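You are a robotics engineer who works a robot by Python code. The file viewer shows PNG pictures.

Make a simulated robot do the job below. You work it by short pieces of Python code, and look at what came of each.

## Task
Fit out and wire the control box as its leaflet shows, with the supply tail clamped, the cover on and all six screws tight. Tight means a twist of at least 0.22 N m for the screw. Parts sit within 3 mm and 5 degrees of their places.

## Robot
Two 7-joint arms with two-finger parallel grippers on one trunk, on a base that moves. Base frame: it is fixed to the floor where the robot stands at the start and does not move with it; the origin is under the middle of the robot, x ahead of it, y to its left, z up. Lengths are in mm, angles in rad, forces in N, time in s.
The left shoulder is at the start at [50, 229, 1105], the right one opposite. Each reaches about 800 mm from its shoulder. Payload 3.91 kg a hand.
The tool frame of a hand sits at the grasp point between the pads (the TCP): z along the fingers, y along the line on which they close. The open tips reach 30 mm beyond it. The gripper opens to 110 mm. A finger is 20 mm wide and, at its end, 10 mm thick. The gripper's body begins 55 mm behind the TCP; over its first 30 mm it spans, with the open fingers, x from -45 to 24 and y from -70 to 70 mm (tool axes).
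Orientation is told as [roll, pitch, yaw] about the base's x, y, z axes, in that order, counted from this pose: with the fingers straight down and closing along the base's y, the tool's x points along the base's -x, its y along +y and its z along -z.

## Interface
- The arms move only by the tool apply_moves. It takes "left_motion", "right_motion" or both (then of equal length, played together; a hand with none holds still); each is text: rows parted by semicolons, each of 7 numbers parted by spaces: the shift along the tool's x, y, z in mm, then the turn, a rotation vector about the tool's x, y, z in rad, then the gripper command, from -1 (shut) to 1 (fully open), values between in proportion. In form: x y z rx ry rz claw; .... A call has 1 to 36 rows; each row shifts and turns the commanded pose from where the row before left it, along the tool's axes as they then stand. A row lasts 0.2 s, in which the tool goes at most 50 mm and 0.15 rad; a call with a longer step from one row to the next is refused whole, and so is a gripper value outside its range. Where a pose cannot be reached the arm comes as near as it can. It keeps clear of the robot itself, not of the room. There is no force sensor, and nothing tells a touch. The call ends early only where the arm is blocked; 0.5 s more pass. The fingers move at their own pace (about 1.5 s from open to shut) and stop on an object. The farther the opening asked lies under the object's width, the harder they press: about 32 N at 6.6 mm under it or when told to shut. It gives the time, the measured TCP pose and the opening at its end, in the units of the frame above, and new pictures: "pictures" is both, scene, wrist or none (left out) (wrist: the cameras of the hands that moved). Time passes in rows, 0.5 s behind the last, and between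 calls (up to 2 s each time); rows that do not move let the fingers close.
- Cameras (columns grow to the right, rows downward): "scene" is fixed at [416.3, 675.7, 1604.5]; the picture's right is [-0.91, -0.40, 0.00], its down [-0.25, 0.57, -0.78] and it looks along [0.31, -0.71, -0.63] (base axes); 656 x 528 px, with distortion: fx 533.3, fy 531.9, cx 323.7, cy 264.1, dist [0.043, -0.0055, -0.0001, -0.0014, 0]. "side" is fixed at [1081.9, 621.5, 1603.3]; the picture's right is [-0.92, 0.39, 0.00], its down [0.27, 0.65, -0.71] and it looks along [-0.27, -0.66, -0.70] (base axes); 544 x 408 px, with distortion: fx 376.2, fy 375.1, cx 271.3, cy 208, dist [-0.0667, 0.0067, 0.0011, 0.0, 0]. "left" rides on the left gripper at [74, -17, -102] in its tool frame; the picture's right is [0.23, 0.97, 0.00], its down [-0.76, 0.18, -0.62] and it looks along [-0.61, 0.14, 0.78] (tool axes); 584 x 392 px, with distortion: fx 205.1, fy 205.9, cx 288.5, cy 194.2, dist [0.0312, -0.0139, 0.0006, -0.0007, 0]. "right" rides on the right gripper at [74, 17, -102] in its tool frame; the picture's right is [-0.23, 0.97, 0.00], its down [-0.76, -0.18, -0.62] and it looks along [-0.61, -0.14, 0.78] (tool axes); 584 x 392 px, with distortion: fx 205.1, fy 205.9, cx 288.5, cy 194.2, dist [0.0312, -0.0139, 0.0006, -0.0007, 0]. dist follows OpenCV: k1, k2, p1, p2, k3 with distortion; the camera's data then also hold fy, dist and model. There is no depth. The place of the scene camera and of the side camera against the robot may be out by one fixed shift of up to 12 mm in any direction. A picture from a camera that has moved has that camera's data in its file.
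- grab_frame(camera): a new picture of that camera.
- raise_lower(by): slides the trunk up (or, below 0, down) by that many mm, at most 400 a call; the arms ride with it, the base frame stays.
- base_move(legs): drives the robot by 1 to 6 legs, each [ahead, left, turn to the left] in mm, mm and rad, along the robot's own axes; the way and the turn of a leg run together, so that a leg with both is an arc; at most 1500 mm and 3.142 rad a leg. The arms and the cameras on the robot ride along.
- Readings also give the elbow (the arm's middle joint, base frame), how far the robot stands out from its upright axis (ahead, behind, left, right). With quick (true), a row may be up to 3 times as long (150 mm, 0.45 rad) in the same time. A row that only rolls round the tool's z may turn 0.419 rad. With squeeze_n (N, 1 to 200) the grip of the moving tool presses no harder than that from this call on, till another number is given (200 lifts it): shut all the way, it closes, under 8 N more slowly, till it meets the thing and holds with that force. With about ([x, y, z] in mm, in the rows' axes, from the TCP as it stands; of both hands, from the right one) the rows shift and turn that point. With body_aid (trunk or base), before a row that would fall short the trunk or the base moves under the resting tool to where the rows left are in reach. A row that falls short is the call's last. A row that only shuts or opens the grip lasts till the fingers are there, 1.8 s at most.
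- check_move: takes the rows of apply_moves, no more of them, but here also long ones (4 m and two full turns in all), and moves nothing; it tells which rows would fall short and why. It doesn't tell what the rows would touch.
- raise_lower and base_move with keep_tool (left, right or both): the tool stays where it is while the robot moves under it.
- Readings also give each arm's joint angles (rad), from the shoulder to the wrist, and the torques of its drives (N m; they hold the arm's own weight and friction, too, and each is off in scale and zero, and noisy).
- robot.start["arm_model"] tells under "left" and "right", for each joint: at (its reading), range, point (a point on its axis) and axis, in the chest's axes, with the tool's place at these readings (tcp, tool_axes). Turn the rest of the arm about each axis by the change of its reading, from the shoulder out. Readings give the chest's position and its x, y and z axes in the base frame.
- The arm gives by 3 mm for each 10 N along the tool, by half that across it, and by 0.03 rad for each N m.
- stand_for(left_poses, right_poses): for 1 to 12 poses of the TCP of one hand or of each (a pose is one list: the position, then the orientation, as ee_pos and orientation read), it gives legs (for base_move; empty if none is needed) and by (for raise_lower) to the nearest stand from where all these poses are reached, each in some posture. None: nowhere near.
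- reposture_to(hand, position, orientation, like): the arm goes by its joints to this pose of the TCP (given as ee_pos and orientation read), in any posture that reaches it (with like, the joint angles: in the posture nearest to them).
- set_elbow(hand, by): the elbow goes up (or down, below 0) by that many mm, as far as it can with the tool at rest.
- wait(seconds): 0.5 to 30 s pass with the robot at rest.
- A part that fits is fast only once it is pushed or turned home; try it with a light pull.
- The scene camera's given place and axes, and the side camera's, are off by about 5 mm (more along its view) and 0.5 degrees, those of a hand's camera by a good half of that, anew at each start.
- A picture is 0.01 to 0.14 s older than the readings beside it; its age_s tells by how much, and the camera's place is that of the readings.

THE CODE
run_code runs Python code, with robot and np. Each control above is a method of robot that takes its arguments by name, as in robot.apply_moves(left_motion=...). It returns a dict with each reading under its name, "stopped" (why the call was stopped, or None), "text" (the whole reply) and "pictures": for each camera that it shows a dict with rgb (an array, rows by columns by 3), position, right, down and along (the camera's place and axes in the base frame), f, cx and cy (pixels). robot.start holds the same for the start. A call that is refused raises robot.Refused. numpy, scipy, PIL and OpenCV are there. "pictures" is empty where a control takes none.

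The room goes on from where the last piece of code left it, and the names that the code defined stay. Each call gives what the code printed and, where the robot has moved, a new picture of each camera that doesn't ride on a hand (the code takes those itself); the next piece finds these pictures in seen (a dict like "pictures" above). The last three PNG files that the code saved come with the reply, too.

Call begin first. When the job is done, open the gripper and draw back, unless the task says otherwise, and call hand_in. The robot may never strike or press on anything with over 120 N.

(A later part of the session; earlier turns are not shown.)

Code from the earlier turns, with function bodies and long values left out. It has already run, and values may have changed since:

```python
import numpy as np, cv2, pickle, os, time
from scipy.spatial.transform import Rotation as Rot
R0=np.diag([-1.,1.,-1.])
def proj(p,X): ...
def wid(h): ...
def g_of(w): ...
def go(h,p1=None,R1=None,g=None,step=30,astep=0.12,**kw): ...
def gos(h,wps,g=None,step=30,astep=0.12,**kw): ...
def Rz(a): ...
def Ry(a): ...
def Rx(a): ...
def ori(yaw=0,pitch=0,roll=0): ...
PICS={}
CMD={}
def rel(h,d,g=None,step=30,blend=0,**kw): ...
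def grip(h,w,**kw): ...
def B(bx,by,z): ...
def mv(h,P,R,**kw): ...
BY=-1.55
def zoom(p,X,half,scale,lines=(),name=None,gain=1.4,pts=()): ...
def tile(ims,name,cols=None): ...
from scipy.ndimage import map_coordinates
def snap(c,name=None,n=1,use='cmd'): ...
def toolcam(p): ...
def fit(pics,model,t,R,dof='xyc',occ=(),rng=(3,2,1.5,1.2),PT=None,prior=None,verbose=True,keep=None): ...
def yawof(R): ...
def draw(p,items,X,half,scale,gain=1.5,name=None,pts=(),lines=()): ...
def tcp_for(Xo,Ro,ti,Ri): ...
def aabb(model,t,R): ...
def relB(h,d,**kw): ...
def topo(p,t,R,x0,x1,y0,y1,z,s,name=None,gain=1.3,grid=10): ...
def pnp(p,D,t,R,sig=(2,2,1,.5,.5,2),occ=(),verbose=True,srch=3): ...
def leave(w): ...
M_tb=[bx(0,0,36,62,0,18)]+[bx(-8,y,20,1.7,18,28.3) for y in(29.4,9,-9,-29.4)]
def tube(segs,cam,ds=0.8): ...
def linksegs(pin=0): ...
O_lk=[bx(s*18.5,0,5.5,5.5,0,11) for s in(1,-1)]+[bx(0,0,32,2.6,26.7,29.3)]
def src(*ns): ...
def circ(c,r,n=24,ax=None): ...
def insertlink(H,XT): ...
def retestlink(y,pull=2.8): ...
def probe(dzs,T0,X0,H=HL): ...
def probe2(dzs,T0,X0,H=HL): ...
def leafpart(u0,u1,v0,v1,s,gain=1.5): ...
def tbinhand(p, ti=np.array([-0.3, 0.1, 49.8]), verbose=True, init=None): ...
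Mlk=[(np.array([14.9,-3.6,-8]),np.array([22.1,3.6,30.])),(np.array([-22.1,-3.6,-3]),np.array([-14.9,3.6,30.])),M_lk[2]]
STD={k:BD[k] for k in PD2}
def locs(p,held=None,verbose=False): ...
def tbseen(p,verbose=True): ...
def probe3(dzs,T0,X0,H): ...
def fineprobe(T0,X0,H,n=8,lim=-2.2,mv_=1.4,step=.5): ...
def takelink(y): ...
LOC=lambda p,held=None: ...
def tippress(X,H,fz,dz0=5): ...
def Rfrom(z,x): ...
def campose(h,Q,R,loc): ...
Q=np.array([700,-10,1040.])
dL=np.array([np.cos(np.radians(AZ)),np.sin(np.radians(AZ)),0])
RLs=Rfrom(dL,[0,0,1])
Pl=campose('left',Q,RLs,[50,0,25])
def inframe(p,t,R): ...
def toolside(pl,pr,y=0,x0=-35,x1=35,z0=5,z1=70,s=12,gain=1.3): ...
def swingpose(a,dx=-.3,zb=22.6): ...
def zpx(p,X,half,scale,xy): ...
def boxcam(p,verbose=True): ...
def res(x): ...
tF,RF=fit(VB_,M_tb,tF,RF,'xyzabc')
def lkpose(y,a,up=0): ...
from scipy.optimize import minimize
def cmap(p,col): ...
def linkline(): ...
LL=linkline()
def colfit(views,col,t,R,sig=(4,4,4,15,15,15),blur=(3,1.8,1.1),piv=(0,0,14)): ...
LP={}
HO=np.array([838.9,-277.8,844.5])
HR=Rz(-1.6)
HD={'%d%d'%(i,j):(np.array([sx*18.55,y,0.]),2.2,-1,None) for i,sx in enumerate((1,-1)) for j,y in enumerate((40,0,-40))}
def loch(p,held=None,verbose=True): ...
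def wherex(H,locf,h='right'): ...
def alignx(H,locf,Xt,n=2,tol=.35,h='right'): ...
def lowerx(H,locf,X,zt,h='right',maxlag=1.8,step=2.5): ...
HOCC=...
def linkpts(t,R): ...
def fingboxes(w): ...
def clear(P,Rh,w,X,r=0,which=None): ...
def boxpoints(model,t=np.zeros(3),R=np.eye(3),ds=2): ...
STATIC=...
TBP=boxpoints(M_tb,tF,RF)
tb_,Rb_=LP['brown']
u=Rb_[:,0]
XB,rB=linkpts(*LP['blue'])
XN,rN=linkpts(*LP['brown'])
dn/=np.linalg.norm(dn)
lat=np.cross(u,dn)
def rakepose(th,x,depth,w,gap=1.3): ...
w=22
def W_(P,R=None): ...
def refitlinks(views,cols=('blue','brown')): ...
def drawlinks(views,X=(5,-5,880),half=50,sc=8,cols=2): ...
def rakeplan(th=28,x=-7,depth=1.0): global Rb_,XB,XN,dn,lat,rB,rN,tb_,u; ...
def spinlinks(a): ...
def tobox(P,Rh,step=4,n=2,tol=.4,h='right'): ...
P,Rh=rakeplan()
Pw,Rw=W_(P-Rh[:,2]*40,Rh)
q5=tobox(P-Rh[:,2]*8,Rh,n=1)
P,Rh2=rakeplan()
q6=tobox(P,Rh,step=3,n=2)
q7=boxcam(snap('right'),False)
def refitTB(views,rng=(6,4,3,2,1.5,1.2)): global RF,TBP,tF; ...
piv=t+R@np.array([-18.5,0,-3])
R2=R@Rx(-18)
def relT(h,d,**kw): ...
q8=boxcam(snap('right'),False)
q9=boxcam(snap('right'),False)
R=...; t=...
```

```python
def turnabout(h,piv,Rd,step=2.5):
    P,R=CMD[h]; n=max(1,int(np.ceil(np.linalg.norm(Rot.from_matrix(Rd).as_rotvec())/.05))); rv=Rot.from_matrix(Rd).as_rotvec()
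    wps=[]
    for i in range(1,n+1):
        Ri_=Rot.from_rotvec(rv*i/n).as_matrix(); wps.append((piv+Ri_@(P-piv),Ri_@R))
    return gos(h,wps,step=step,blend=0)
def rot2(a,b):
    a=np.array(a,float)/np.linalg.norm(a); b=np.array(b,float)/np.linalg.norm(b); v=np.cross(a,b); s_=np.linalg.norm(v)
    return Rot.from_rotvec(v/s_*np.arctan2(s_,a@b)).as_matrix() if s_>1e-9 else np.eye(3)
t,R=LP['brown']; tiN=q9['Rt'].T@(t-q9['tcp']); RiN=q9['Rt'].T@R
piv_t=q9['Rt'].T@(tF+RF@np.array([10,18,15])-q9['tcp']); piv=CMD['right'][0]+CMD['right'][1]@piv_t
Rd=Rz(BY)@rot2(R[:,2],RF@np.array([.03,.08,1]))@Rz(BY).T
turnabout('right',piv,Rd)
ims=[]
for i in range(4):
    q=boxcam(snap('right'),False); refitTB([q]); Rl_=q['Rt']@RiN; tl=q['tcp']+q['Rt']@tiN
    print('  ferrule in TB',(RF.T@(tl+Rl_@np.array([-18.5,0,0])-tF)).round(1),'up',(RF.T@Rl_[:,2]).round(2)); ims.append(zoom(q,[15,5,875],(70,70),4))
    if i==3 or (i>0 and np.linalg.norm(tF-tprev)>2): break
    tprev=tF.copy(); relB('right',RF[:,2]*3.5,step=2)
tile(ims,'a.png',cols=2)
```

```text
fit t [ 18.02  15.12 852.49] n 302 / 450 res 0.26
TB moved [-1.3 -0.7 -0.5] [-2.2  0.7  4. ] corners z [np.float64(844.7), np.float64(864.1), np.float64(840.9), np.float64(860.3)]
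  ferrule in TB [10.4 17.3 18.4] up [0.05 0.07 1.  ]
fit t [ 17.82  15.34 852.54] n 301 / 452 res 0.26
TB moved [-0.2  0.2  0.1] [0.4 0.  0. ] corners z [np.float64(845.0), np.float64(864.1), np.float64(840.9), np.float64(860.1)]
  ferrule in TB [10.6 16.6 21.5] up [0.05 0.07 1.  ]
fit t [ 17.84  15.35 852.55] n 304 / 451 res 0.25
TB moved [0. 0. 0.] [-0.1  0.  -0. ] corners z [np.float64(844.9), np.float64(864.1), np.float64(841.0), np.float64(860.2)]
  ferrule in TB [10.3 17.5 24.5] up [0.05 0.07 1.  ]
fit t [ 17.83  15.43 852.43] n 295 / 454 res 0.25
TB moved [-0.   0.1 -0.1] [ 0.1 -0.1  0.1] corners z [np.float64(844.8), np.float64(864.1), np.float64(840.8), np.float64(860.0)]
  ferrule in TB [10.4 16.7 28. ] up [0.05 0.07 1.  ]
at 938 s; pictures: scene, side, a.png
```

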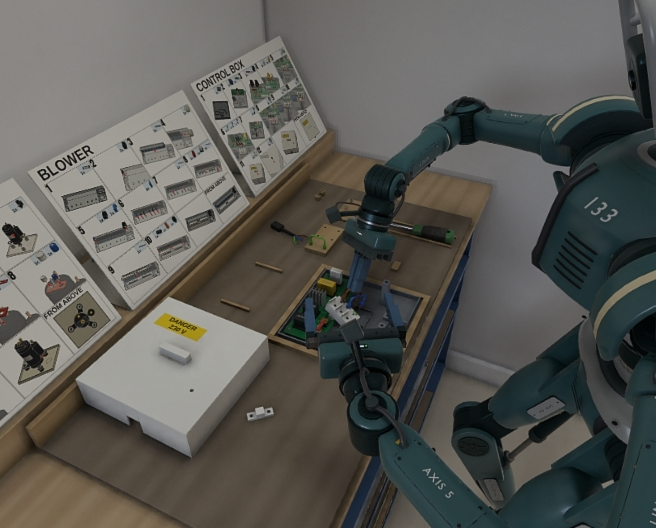

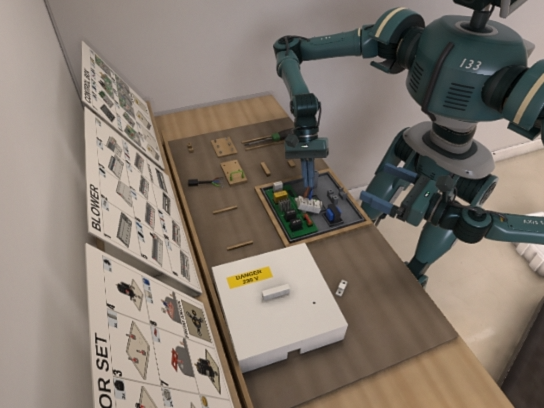

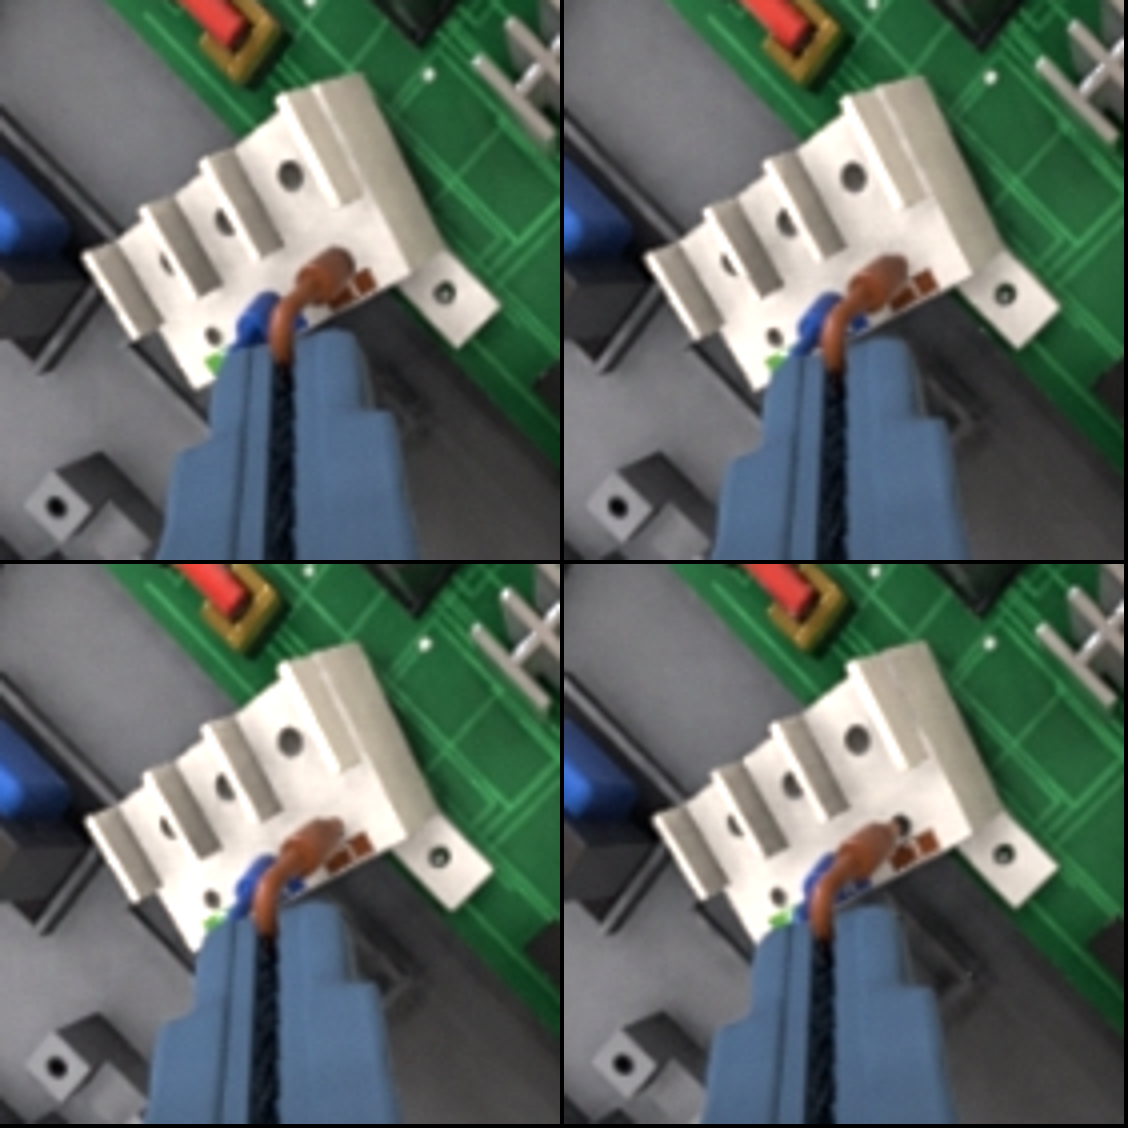

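```python
relB('right',RF[:,2]*4+np.array([1.5,-1.5,3]),step=3); rel('right',[0,0,50],step=8,blend=1)
def showleft(dz=38,yaw=-150):
    c=CMD['right'][0]; go('right',[c[0],c[1],max(c[2],1040)],step=20)
    if mv('right',Q+[0,0,dz],ori(yaw)) is None: raise RuntimeError
    go('left',Pl+[0,0,8],RLs,step=25)
    pl=snap('left'); pr=snap('right'); go('left',Pl-dL*150+[0,0,60],RLs,step=30); return pl,pr
pl,pr=showleft()
def linkinhand(pl,pr,col,ti,Ri):
    ql=inframe(pl,pr['tcp'],pr['Rt']); pt=toolcam(pr)
    # the left camera gives the pitch; the right camera the place
    t1,R1=colfit([ql],col,ti,Ri,sig=(4,.2,4,.2,8,.2),piv=(0,0,28))
    a=np.degrees(np.arcsin(R1[2,0])); print('  bar dir by left cam',R1[:,0].round(3),'bar centre',(t1+R1@np.array([0,0,28])).round(1))
    bc=t1+R1@np.array([0,0,28]); ux=R1[:,0]*[1,0,1]; ux/=np.linalg.norm(ux); R2=rot2(R1[:,0],ux)@R1; bc=bc*[1,0,1]+[0,.25,-1.0]
    t2,R2=colfit([pt],col,bc-R2@np.array([0,0,28]),R2,sig=(2,.1,.3,10,.1,.1),piv=(0,0,28))
    print('  bar centre',(t2+R2@np.array([0,0,28])).round(1),'up',R2[:,2].round(2))
    L=[((circ([-18.5,0,z],r)@R2.T+t2),col_) for z,r,col_ in((0,3.8,(255,0,0)),(11.5,3.8,(255,255,0)),(-8,1.8,(0,255,255)))]
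    ims=[zoom(pt,t2+R2@np.array([-18.5,0,10]),(22,24),14,lines=L),draw(ql,[(O_lk,t1,R1,tube(linksegs(8),R1.T@(ql['position']-t1)))],t1+R1@np.array([0,0,14]),(60,55),6)]
    return t2,R2,ims
tiN2,RiN2,ims=linkinhand(pl,pr,'brown',tiN,RiN); tile(ims,'a.png')
```

```text
brown shift [ 2.99 -0.14 -5.04 -0.04  3.62 -0.1 ] score 0.66
  bar dir by left cam [-0.983  0.115 -0.14 ] bar centre [-6.8  3.2 26.9]
brown shift [-2.53 -0.01  0.01 -1.09 -0.    0.  ] score 0.36
  bar centre [-4.3  0.2 26.3] up [ 0.13 -0.36 -0.92]
at 947 s; pictures: scene, side, a.png
```

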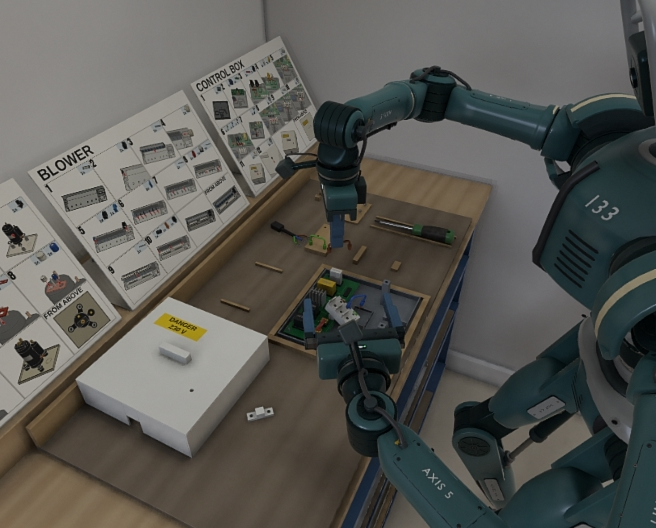

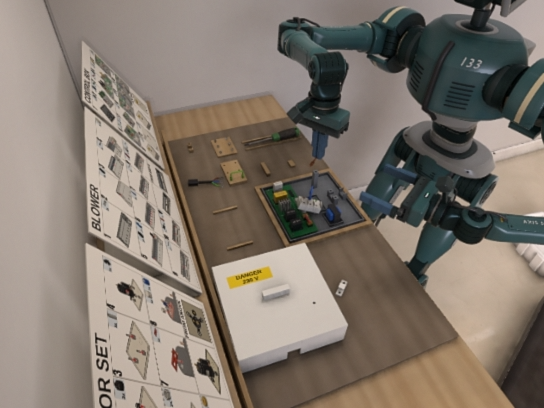

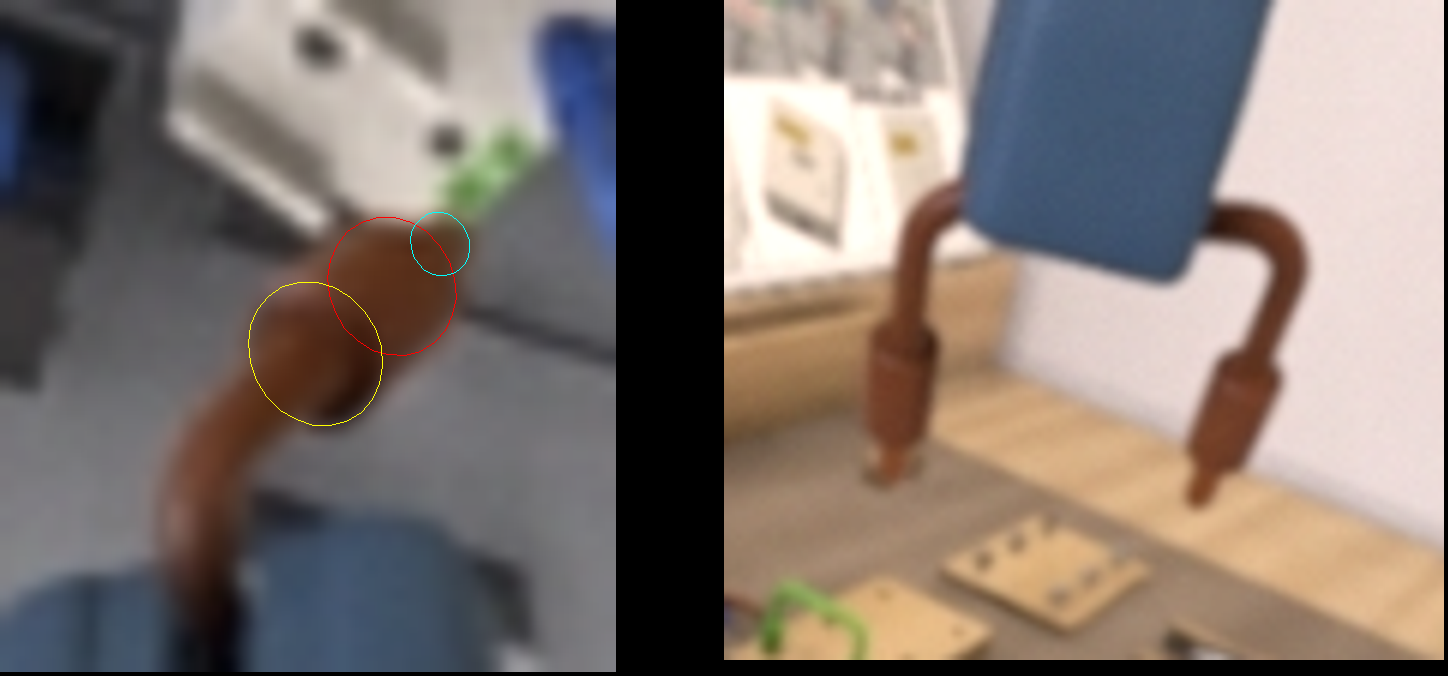

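```python
def lkmodel(x):
    bx_,bz,pit,sw=x[:4]; Ri=Ry(pit)@Rx(sw)@R0.T; return np.array([bx_,.25,bz])-Ri@np.array([0,0,28.]),Ri
def linkinhand(pl,pr,col,x0,off=(-.3,0,1.2)):
    ql=inframe(pl,pr['tcp'],pr['Rt']); pt=toolcam(pr); x=np.r_[x0,off].astype(float); sig=np.array([3,3,6,8,.5,1.5,.7]); xp=x.copy()
    vis=LL[:,0]<-12
    for b in(3,1.8,1.1):
        Ml,Mr=[cv2.GaussianBlur(cmap(v,col),(0,0),b) for v in(ql,pt)]
        def f(y):
            x=xp+y*sig; t,R=lkmodel(x); X=LL@R.T+t
            return -map_coordinates(Ml,proj(ql,X[np.abs(LL[:,0])>12]+x[4:])[:,::-1].T,order=1).mean()-map_coordinates(Mr,proj(pt,X[vis])[:,::-1].T,order=1).mean()+.003*(y**2).sum()
        r=minimize(f,(x-xp)/sig,method='Powell',options=dict(xtol=1e-3,ftol=1e-7)); x=xp+r.x*sig
    t,R=lkmodel(x); print(x.round(2),r.fun)
    def L(o,ss): return [((circ([s*18.5,0,z],r_)@R.T+t+o),c_) for s in ss for z,r_,c_ in((0,3.8,(255,0,0)),(11.5,3.8,(255,255,0)),(-8,1.8,(0,255,255)))]
    ims=[zoom(pt,t+R@np.array([-18.5,0,10]),(22,24),14,lines=L(0,(-1,))),zoom(ql,t+R@np.array([0,0,14]),(55,48),7,lines=L(x[4:],(-1,1))+[(np.array([[-10.2,-12,0],[-10.2,-12,29],[10.2,-12,29],[10.2,-12,0]])+x[4:],(0,255,0))])]
    return t,R,ims
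tiN2,RiN2,ims=linkinhand(pl,pr,'brown',[-4.3,25.5,-8,-21]); tile(ims,'a.png')
```

```text
[ -3.91  25.86  -8.81 -22.52  -0.89  -0.61   0.69] -1.7876425234844988
at 947 s; pictures: a.png
```

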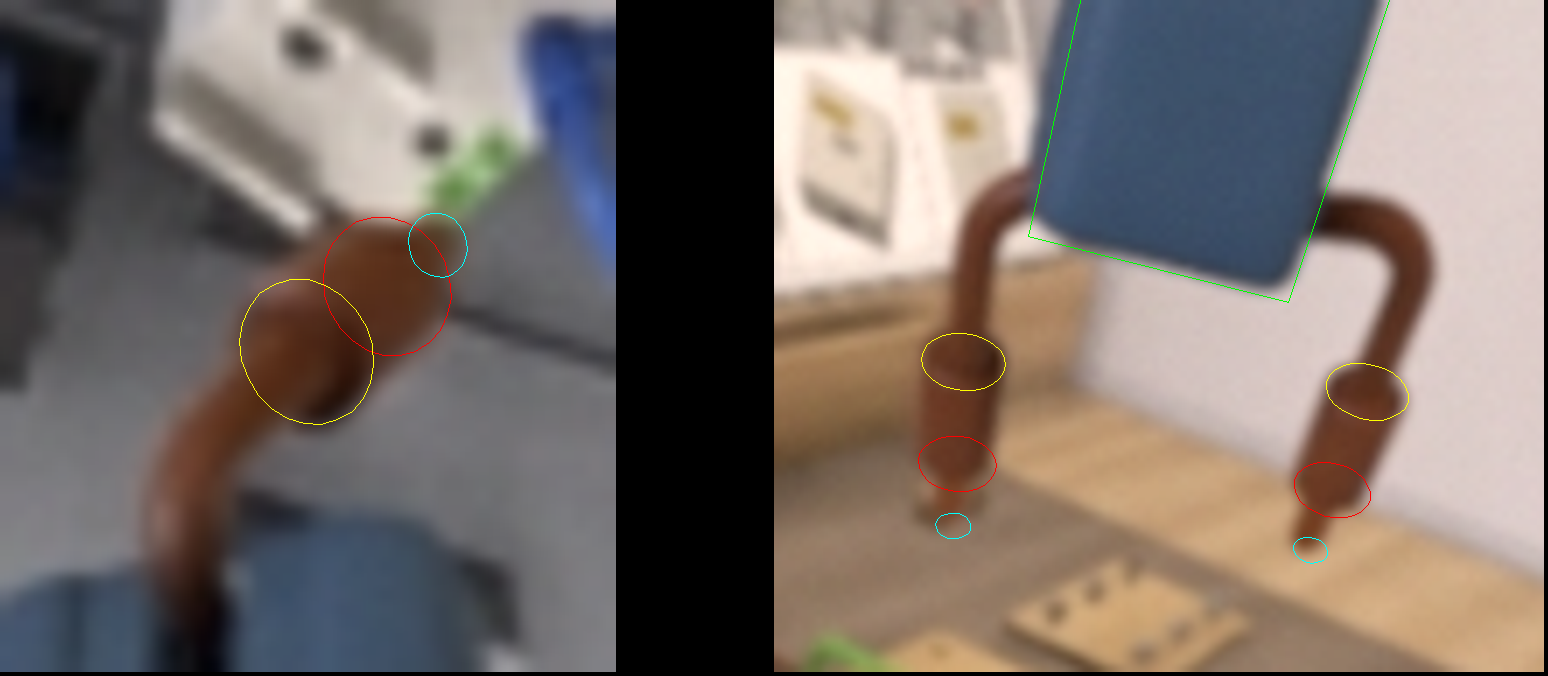

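```python
def parklink(H,y):
    M,ti,Ri=H; P,R=tcp_for(HO+HR@np.array([0,y,0]),HR,ti,Ri)
    c=CMD['right'][0]; r=mv('right',[760,-150,1020],ori(-1.6)); r=mv('right',P+[0,0,80],R)
    if r is None: raise RuntimeError
    go('right',P+[0,0,35],R,step=10)
    p,X,Rn=wherex(H,loch); rel('right',HR@(np.array([0,y,10])-X),step=5)
    p,X,Rn=alignx(H,loch,[0,y,9.8],n=3); tb,Rb=p['box']
    im0=zoom(p,tb+Rb@np.array([-18.5,y,5]),(30,30),10,lines=[(circ([-18.55,y,0],2.2)@Rb.T+tb,(255,0,0)),((circ([-18.5,0,-8],1.8)@Ri.T+ti)@p['Rt'].T+p['tcp'],(0,255,255))])
    ok,p,X=lowerx(H,loch,X,.6,maxlag=1.5,step=2)
    if ok:
        grip('right',12); Rr_=CMD['right'][1]; rel('right',-Rr_[:,2]*15,step=5); rel('right',[0,0,40],step=10,blend=1)
        HOCC.extend(aabb(Mlk,np.array([0,y,0.]),np.eye(3)))
    p=snap('right'); tile([im0,zoom(p,HO+[0,y,10],(60,50),6)],'a.png'); return ok
HN=(Mlk,tiN2,RiN2); print(parklink(HN,0))
```

```text
pnp 3 marks, shift [ 0.47  0.72 -0.14  0.    0.   -0.09] max res 0.04 []
part in box [-0.61 -1.02 35.3 ] rot [ 0.01 -0.03  0.1 ]
pnp 1 marks, shift [-0.14  0.56 -0.1   0.   -0.   -0.03] max res 0.01 []
part in box [ 0.63  0.62 10.24] rot [ 0.01 -0.03  0.05]
pnp 1 marks, shift [ 0.13  0.86 -0.14  0.   -0.   -0.02] max res 0.02 []
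part in box [ 0.03 -0.49  9.78] rot [ 0.01 -0.03  0.03]
pnp 1 marks, shift [ 0.07  1.4  -0.23  0.   -0.   -0.05] max res 0.03 []
part in box [-0.21 -0.56  9.65] rot [ 0.01 -0.03  0.06]
pnp 1 marks, shift [ 0.13  0.89 -0.14  0.   -0.   -0.02] max res 0.02 []
part in box [0.05 0.4  9.9 ] rot [ 0.01 -0.    0.04]
part [0.56 0.23 7.73] lag -0.2 [ 0.6  0.1 -0.7]
part [ 0.67 -0.25  6.15] lag 0.3 [ 1.4  0.3 -5.3]
part [0.32 1.49 7.99] lag 4.1 [ 1.4  1.  -9.7]
False
at 959 s; pictures: scene, side, a.png
```

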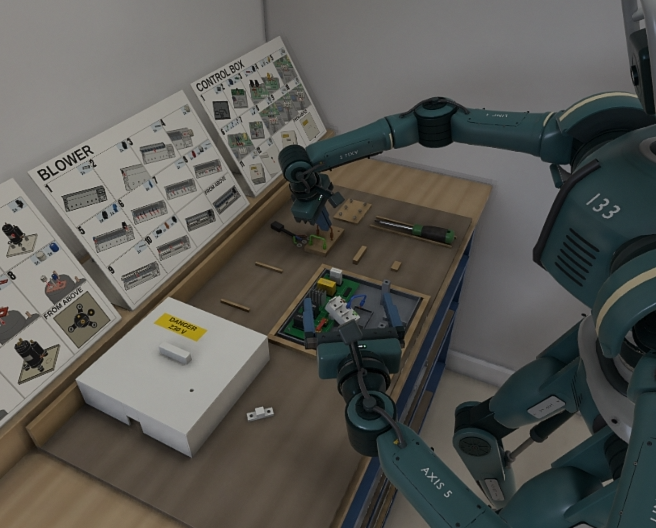

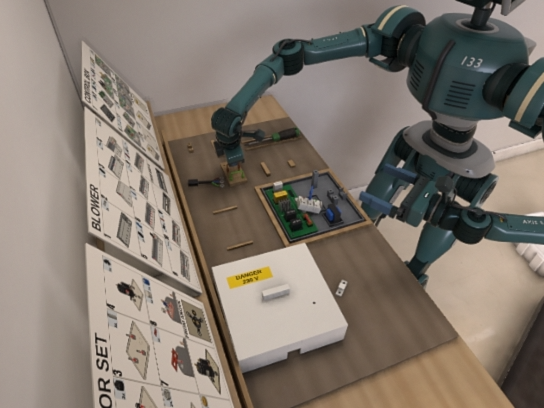

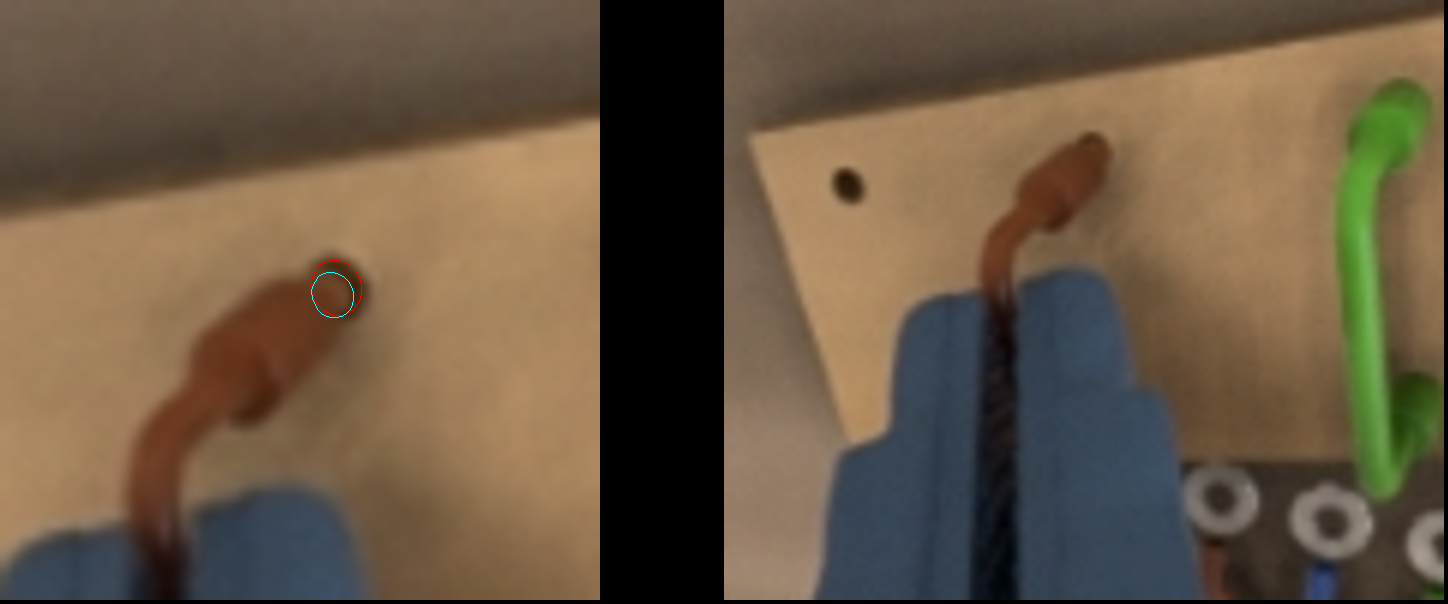

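```python
rel('right',[0,0,8],step=3); rel('right',[0,0,60],step=10,blend=1)
r=mv('right',[760,-150,1040],ori(-60))
pl2,pr2=showleft(yaw=-85)
ql2=inframe(pl2,pr2['tcp'],pr2['Rt']); print(ql2['position'])
def L(t,R,o,ss=(-1,1)): return [((circ([s*18.5,0,z],r_)@R.T+t+o),c_) for s in ss for z,r_,c_ in((0,3.8,(255,0,0)),(11.5,3.8,(255,255,0)),(-8,1.8,(0,255,255)))]
tile([zoom(ql2,tiN2+RiN2@np.array([0,0,14]),(55,55),8,lines=L(tiN2,RiN2,0)),zoom(toolcam(pr2),tiN2+RiN2@np.array([-18.5,0,10]),(22,24),14,lines=L(tiN2,RiN2,0,(-1,)))],'a.png')
```

```text
[124.41140648 -38.91017785   7.49873193]
at 969 s; pictures: scene, side, a.png
```

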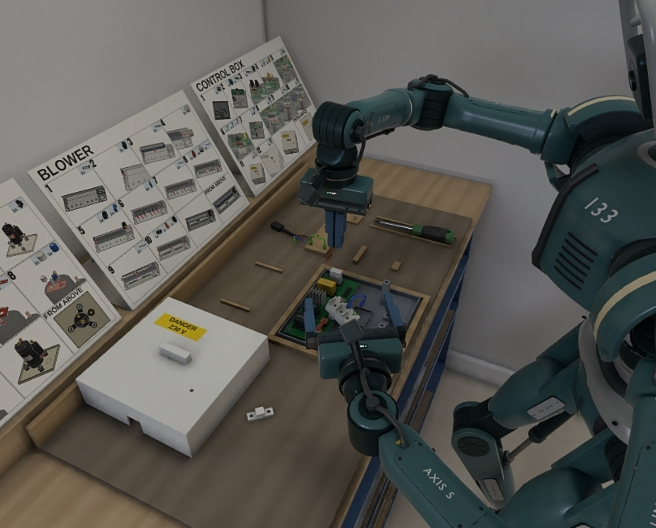

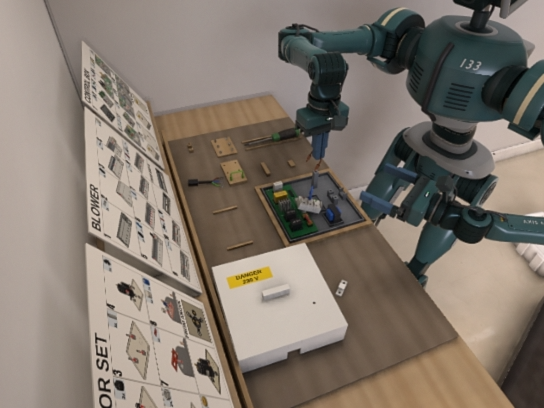

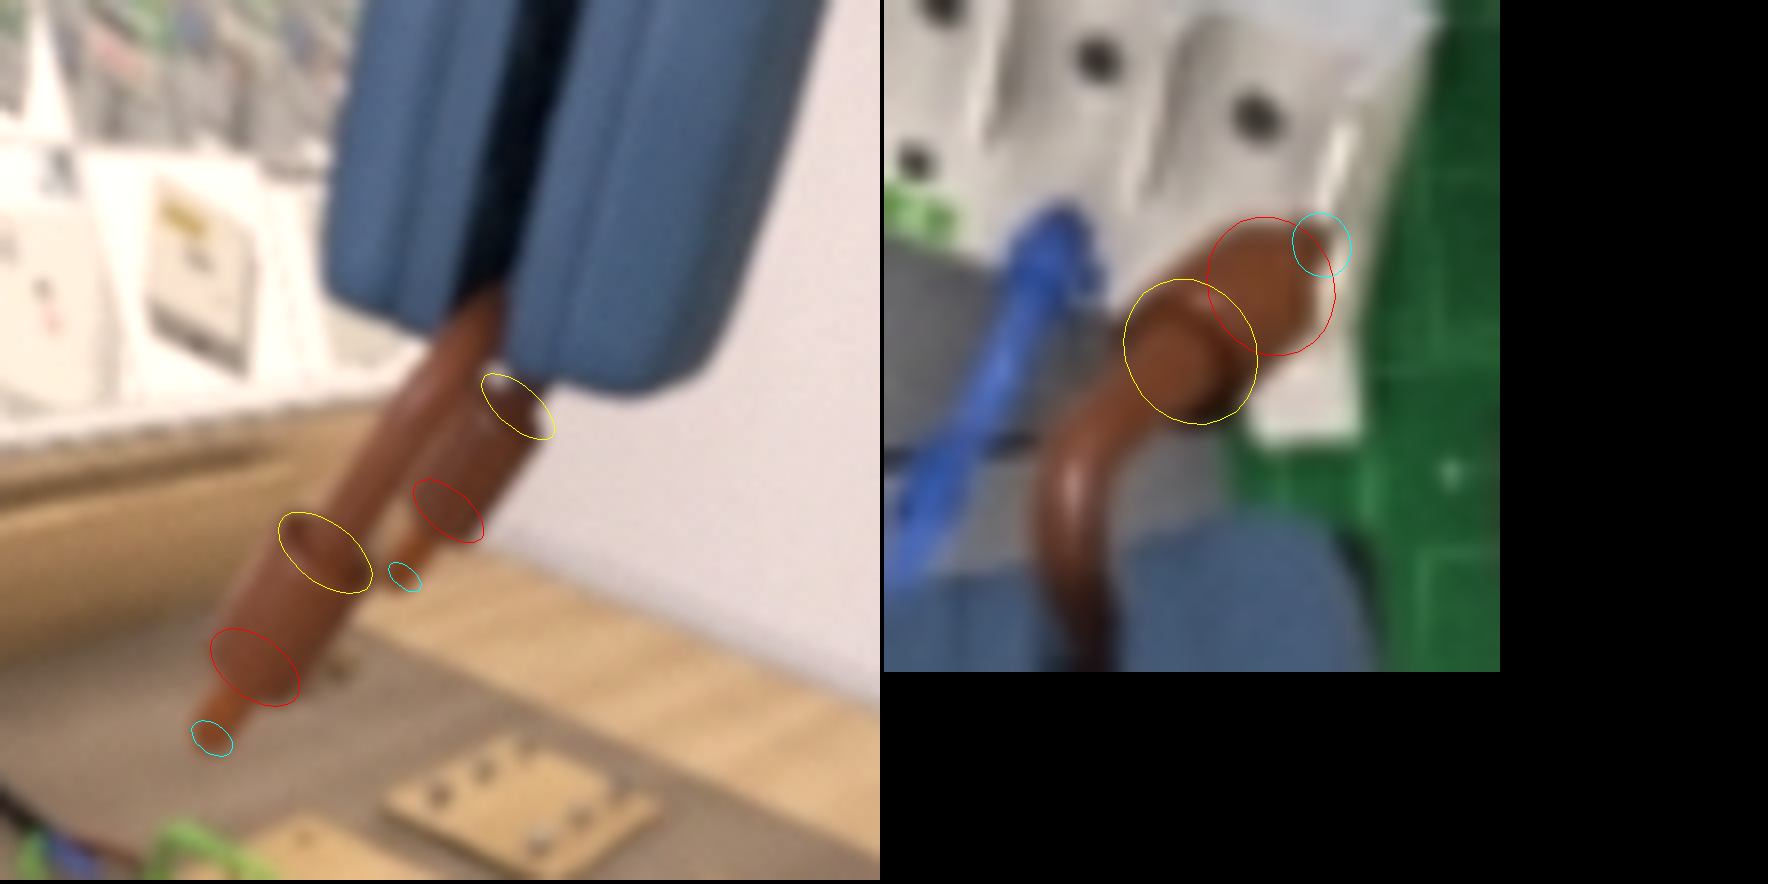

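```python
def lkmodel(x):
    bx_,bz,pit,sw,yw,by_=x[:6]; Ri=Rz(yw)@Ry(pit)@Rx(sw)@R0.T; return np.array([bx_,by_,bz])-Ri@np.array([0,0,28.]),Ri
def linkinhand(pairs,col,x0,usept=-1):
    qs=[inframe(a,b['tcp'],b['Rt']) for a,b in pairs]; pt=toolcam(pairs[usept][1])
    x=np.r_[x0,np.tile([0,0,.8],len(qs))].astype(float); sig=np.r_[3,3,6,8,2,.3,np.tile([.7,.7,.7],len(qs))]; xp=x.copy(); vis=LL[:,0]<-12; out=np.abs(LL[:,0])>15
    for b in(2.5,1.5,1.0):
        Ms=[cv2.GaussianBlur(cmap(v,col),(0,0),b*(1.4 if i<len(qs) else 1)) for i,v in enumerate(qs+[pt])]
        def f(y):
            x=xp+y*sig; t,R=lkmodel(x); X=LL@R.T+t; e=-map_coordinates(Ms[-1],proj(pt,X[vis])[:,::-1].T,order=1).mean()
            for i,q in enumerate(qs): e-=map_coordinates(Ms[i],proj(q,X[out]+x[6+3*i:9+3*i])[:,::-1].T,order=1).mean()
            return e+.002*(y**2).sum()
        r=minimize(f,(x-xp)/sig,method='Powell',options=dict(xtol=1e-3,ftol=1e-7)); x=xp+r.x*sig
    t,R=lkmodel(x); print(x.round(2),r.fun)
    ims=[zoom(pt,t+R@np.array([-18.5,0,10]),(22,24),13,lines=L(t,R,0,(-1,)))]+[zoom(q,t+R@np.array([0,0,10]),(46,46),7,lines=L(t,R,x[6+3*i:9+3*i])) for i,q in enumerate(qs)]
    return t,R,ims
tiN2,RiN2,ims=linkinhand([(pl,pr),(pl2,pr2)],'brown',[-3.9,25.8,-8.8,-21.5,0,.25]); tile(ims,'a.png',cols=3)
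pp=PICS['brown3']; tb,Rb=pnp(pp,HD,HO,HR); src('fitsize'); topo(pp,tb,Rb,-50,50,-70,70,0,6,'a2.png')
```

```text
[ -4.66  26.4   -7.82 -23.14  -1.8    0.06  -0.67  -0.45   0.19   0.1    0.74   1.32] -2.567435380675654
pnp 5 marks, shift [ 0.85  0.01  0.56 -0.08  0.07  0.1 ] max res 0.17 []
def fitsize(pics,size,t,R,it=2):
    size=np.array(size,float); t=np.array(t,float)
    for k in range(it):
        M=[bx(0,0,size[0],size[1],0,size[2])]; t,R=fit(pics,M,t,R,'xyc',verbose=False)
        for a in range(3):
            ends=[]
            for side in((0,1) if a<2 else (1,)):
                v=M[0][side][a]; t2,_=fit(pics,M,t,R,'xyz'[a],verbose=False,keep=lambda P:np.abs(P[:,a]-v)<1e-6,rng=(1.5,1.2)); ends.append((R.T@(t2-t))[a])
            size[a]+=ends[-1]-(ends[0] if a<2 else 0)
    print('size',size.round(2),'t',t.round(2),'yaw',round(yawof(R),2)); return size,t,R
at 969 s; pictures: a.png, a2.png
```

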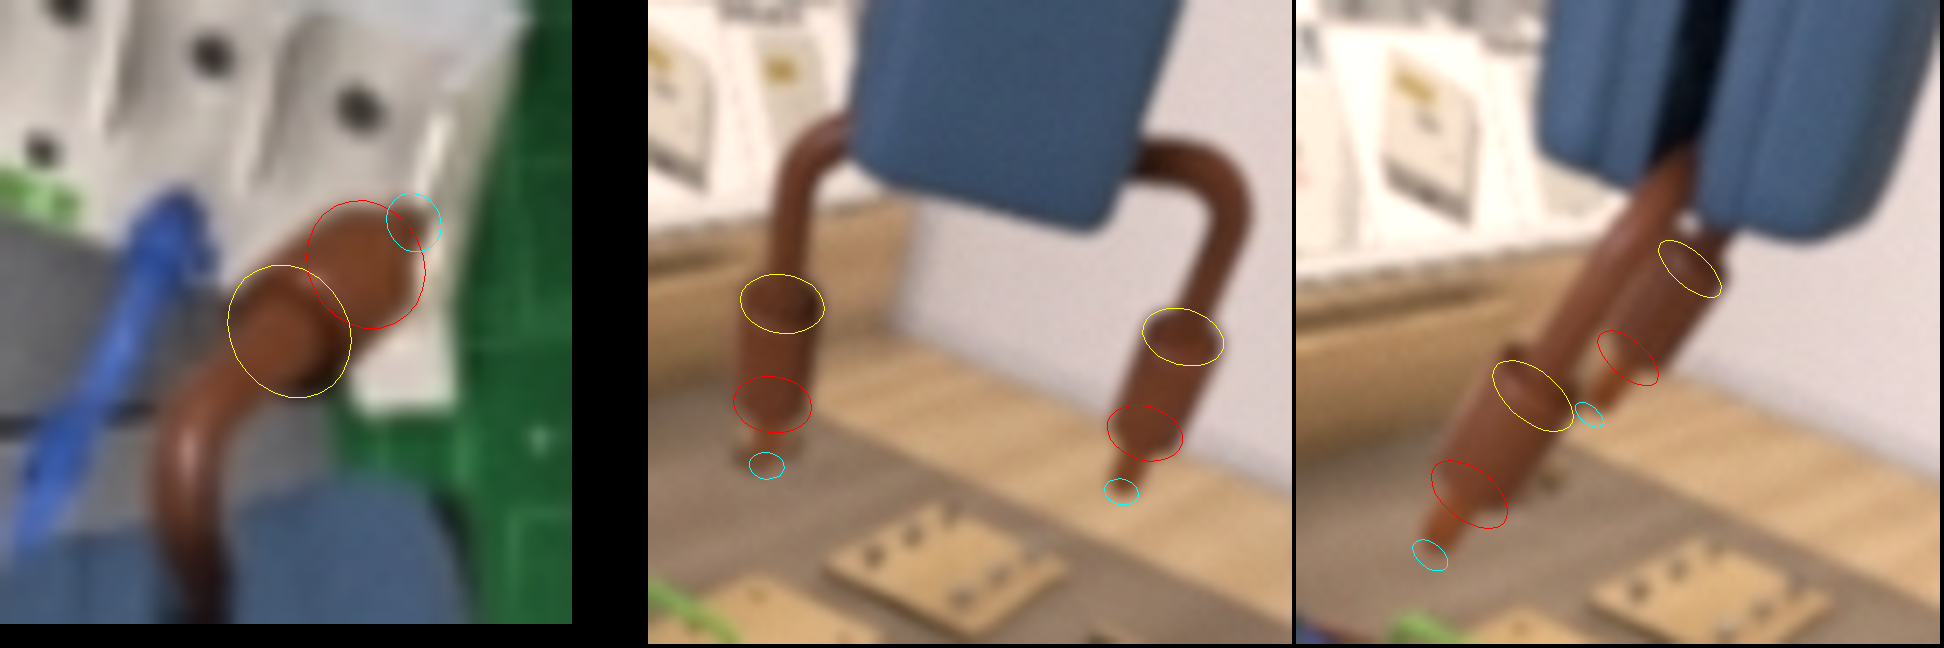

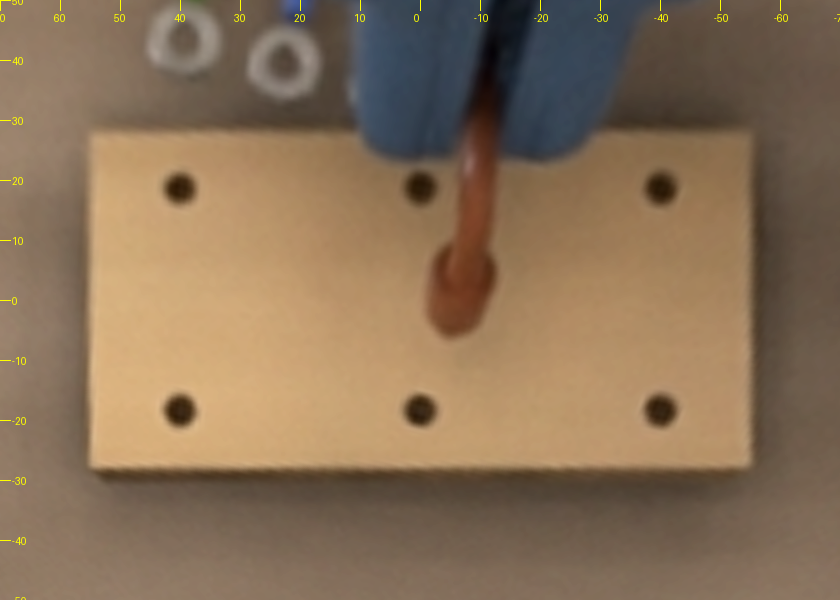

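```python
M_h=[(np.array([-28,-55,-12.]),np.array([28,55,0.]))]
def loch(p,held=None,verbose=True):
    occ=list(HOCC)
    if held is not None:
        m,ti,Ri=held; occ+=aabb(m,HR.T@(p['tcp']+p['Rt']@ti-HO),HR.T@p['Rt']@Ri)
    t,R=pnp(p,HD,HO,HR,sig=(2,2,1,.15,.15,.7),occ=occ,verbose=False)
    t1,R1=fit(p,M_h,t,R,'xyc',occ=occ,keep=lambda P:P[:,2]>-.01,verbose=False,rng=(2,1.5,1.2))
    t2,R2=pnp(p,HD,t1,R1,sig=(.3,.3,.7,.1,.1,.1),occ=occ,verbose=False)
    if verbose: print('  holder',(t-HO).round(2),round(yawof(R),2),(t1-HO).round(2),round(yawof(R1),2),(t2-HO).round(2),round(yawof(R2),2))
    return t2,R2
tiN2,RiN2=lkmodel([-4.3,26.0,-8.3,-22.3,-1.1,.1]); HN=(Mlk,tiN2,RiN2)
print(parklink(HN,0))
```

```text
holder [-0.72  0.27  0.07] -1.61 [-0.79  0.66  0.07] -1.63 [-0.8   0.49  0.42] -1.63
part in box [ 1.16 -0.15 34.76] rot [-0.04  0.03  0.06]
  holder [ 0.36  0.25 -0.02] -1.58 [ 0.28  0.64 -0.02] -1.56 [0.28 0.56 0.26] -1.55
part in box [-1.36 -0.17 10.11] rot [-0.03  0.04 -0.02]
  holder [0.91 0.01 0.05] -1.52 [0.94 0.29 0.05] -1.58 [0.92 0.23 0.28] -1.58
part in box [-0.74  0.06  9.82] rot [-0.02  0.02  0.01]
  holder [ 0.15 -0.51  0.1 ] -1.57 [ 0.15 -0.22  0.1 ] -1.6 [ 0.13 -0.28  0.34] -1.6
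part in box [0.62 0.5  9.57] rot [-0.02  0.02  0.03]
  holder [ 0.02  0.22 -0.04] -1.61 [ 0.02  0.53 -0.04] -1.61 [-0.01  0.46  0.19] -1.61
part in box [ 0.41 -0.56  9.89] rot [-0.02  0.02  0.04]
part [ 1.06 -0.35  8.17] lag 0.3 [ 0.3 -0.3 -0.7]
part [ 0.28 -0.09  5.96] lag 0.1 [ 1.6  1.3 -0.8]
part [ 0.21 -0.06  4.02] lag 0.1 [ 2.7  1.5 -0.9]
part [ 0.35 -0.22  2.32] lag 0.4 [ 2.9  1.5 -1.2]
part [ 0.4  -0.3   1.15] lag 0.5 [ 2.3  1.1 -1. ]
True
at 984 s; pictures: scene, side, a.png
```

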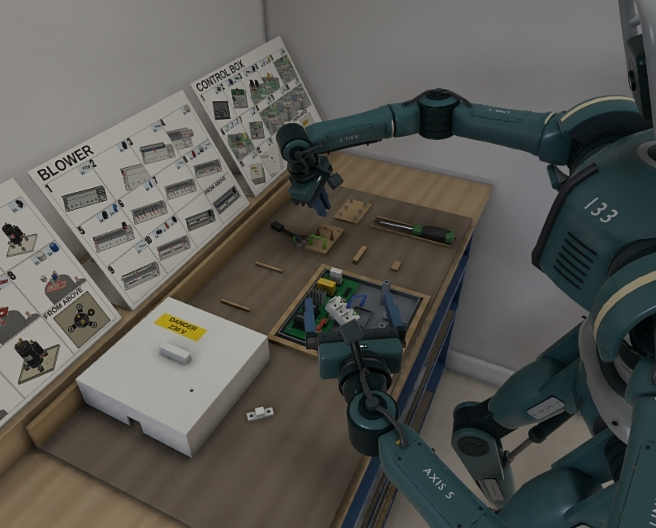

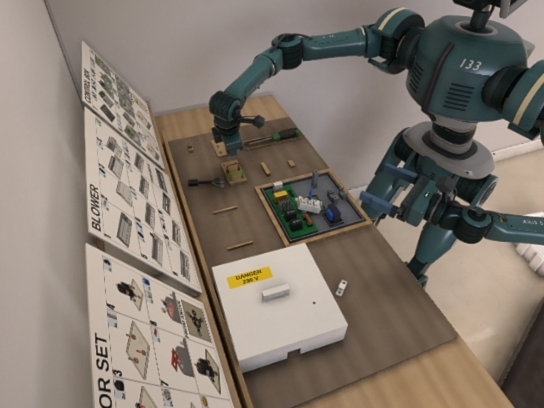

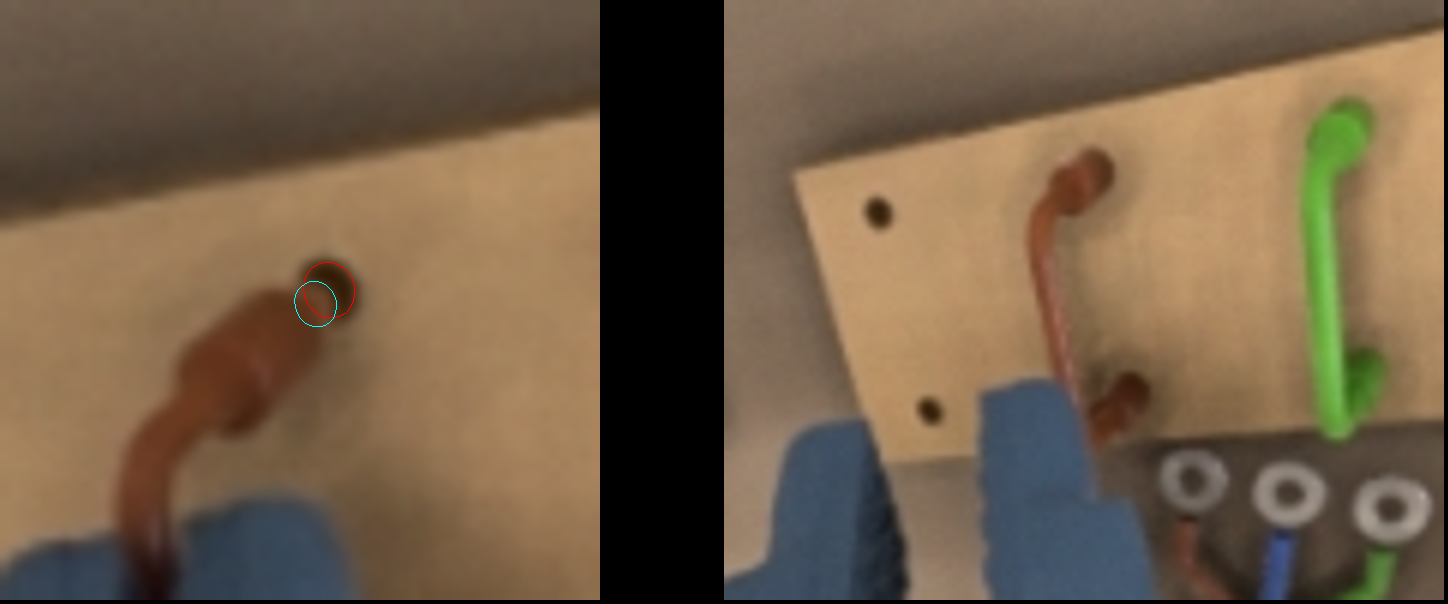

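```python
grip('right',16)
LP.pop('brown',None)
vs_=[]
for X_,yw in (((10,-10,975),-30),((0,-15,970),-170),((0,-5,965),-105)):
    r=mv('right',B(*X_),ori(yw)); vs_.append(boxcam(snap('right')))
refitTB(vs_)
t,R=LP['blue']; best_=None
for a in(0,-10,-20,-30):
    piv=t+R@np.array([-18.5,0,0]); R2=R@Rz(a); t2,R2=colfit(vs_,'blue',piv+R2@np.array([18.5,0,0]),R2,sig=(1,1,1,10,10,15),piv=(-18.5,0,-3))
    sc_=sum(map_coordinates(cmap(v,'blue'),proj(v,LL@R2.T+t2)[:,::-1].T,order=1).mean() for v in vs_)
    if best_ is None or sc_>best_[0]: best_=(sc_,t2,R2)
LP['blue']=best_[1:]; refitlinks(vs_,('blue',)); drawlinks(vs_,half=50,sc=6,cols=3)
```

```text
pnp 8 marks, shift [ 0.28 -1.49  1.01  0.05 -0.02 -0.04] max res 0.31 []
pnp 9 marks, shift [1.01 0.17 0.45 0.09 0.01 0.16] max res 0.42 []
pnp 8 marks, shift [ 0.25 -1.09 -1.01  0.   -0.03 -0.18] max res 0.2 []
fit t [ 17.56  15.76 851.3 ] n 778 / 1536 res 0.33
TB moved [-0.3  0.3 -1.1] [-0.5  0.2  0.1] corners z [np.float64(843.5), np.float64(862.8), np.float64(839.8), np.float64(859.1)]
blue shift [  0.94   0.94  -0.68   3.08  -0.35 -11.53] score 0.80
blue shift [ 0.76  1.08 -0.7   3.07 -0.08 -1.53] score 0.80
blue shift [ 0.56  1.21 -0.69  3.11  0.17  8.46] score 0.80
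blue shift [ 0.34  1.3  -0.69  3.11  0.45 18.45] score 0.80
blue shift [ 0.3   0.12 -0.55  0.23 -1.47 -0.11] score 0.81
 TB end [11.1 -0.  18.3] free end [46.4 -9.8 13.1] up [0.18 0.12 0.98] | bar [ -2.6  -5.5 891.8] [-14.3 -25.  884.3] free tip [ -7.9 -23.1 848.4]
at 994 s; pictures: scene, side, a.png
```

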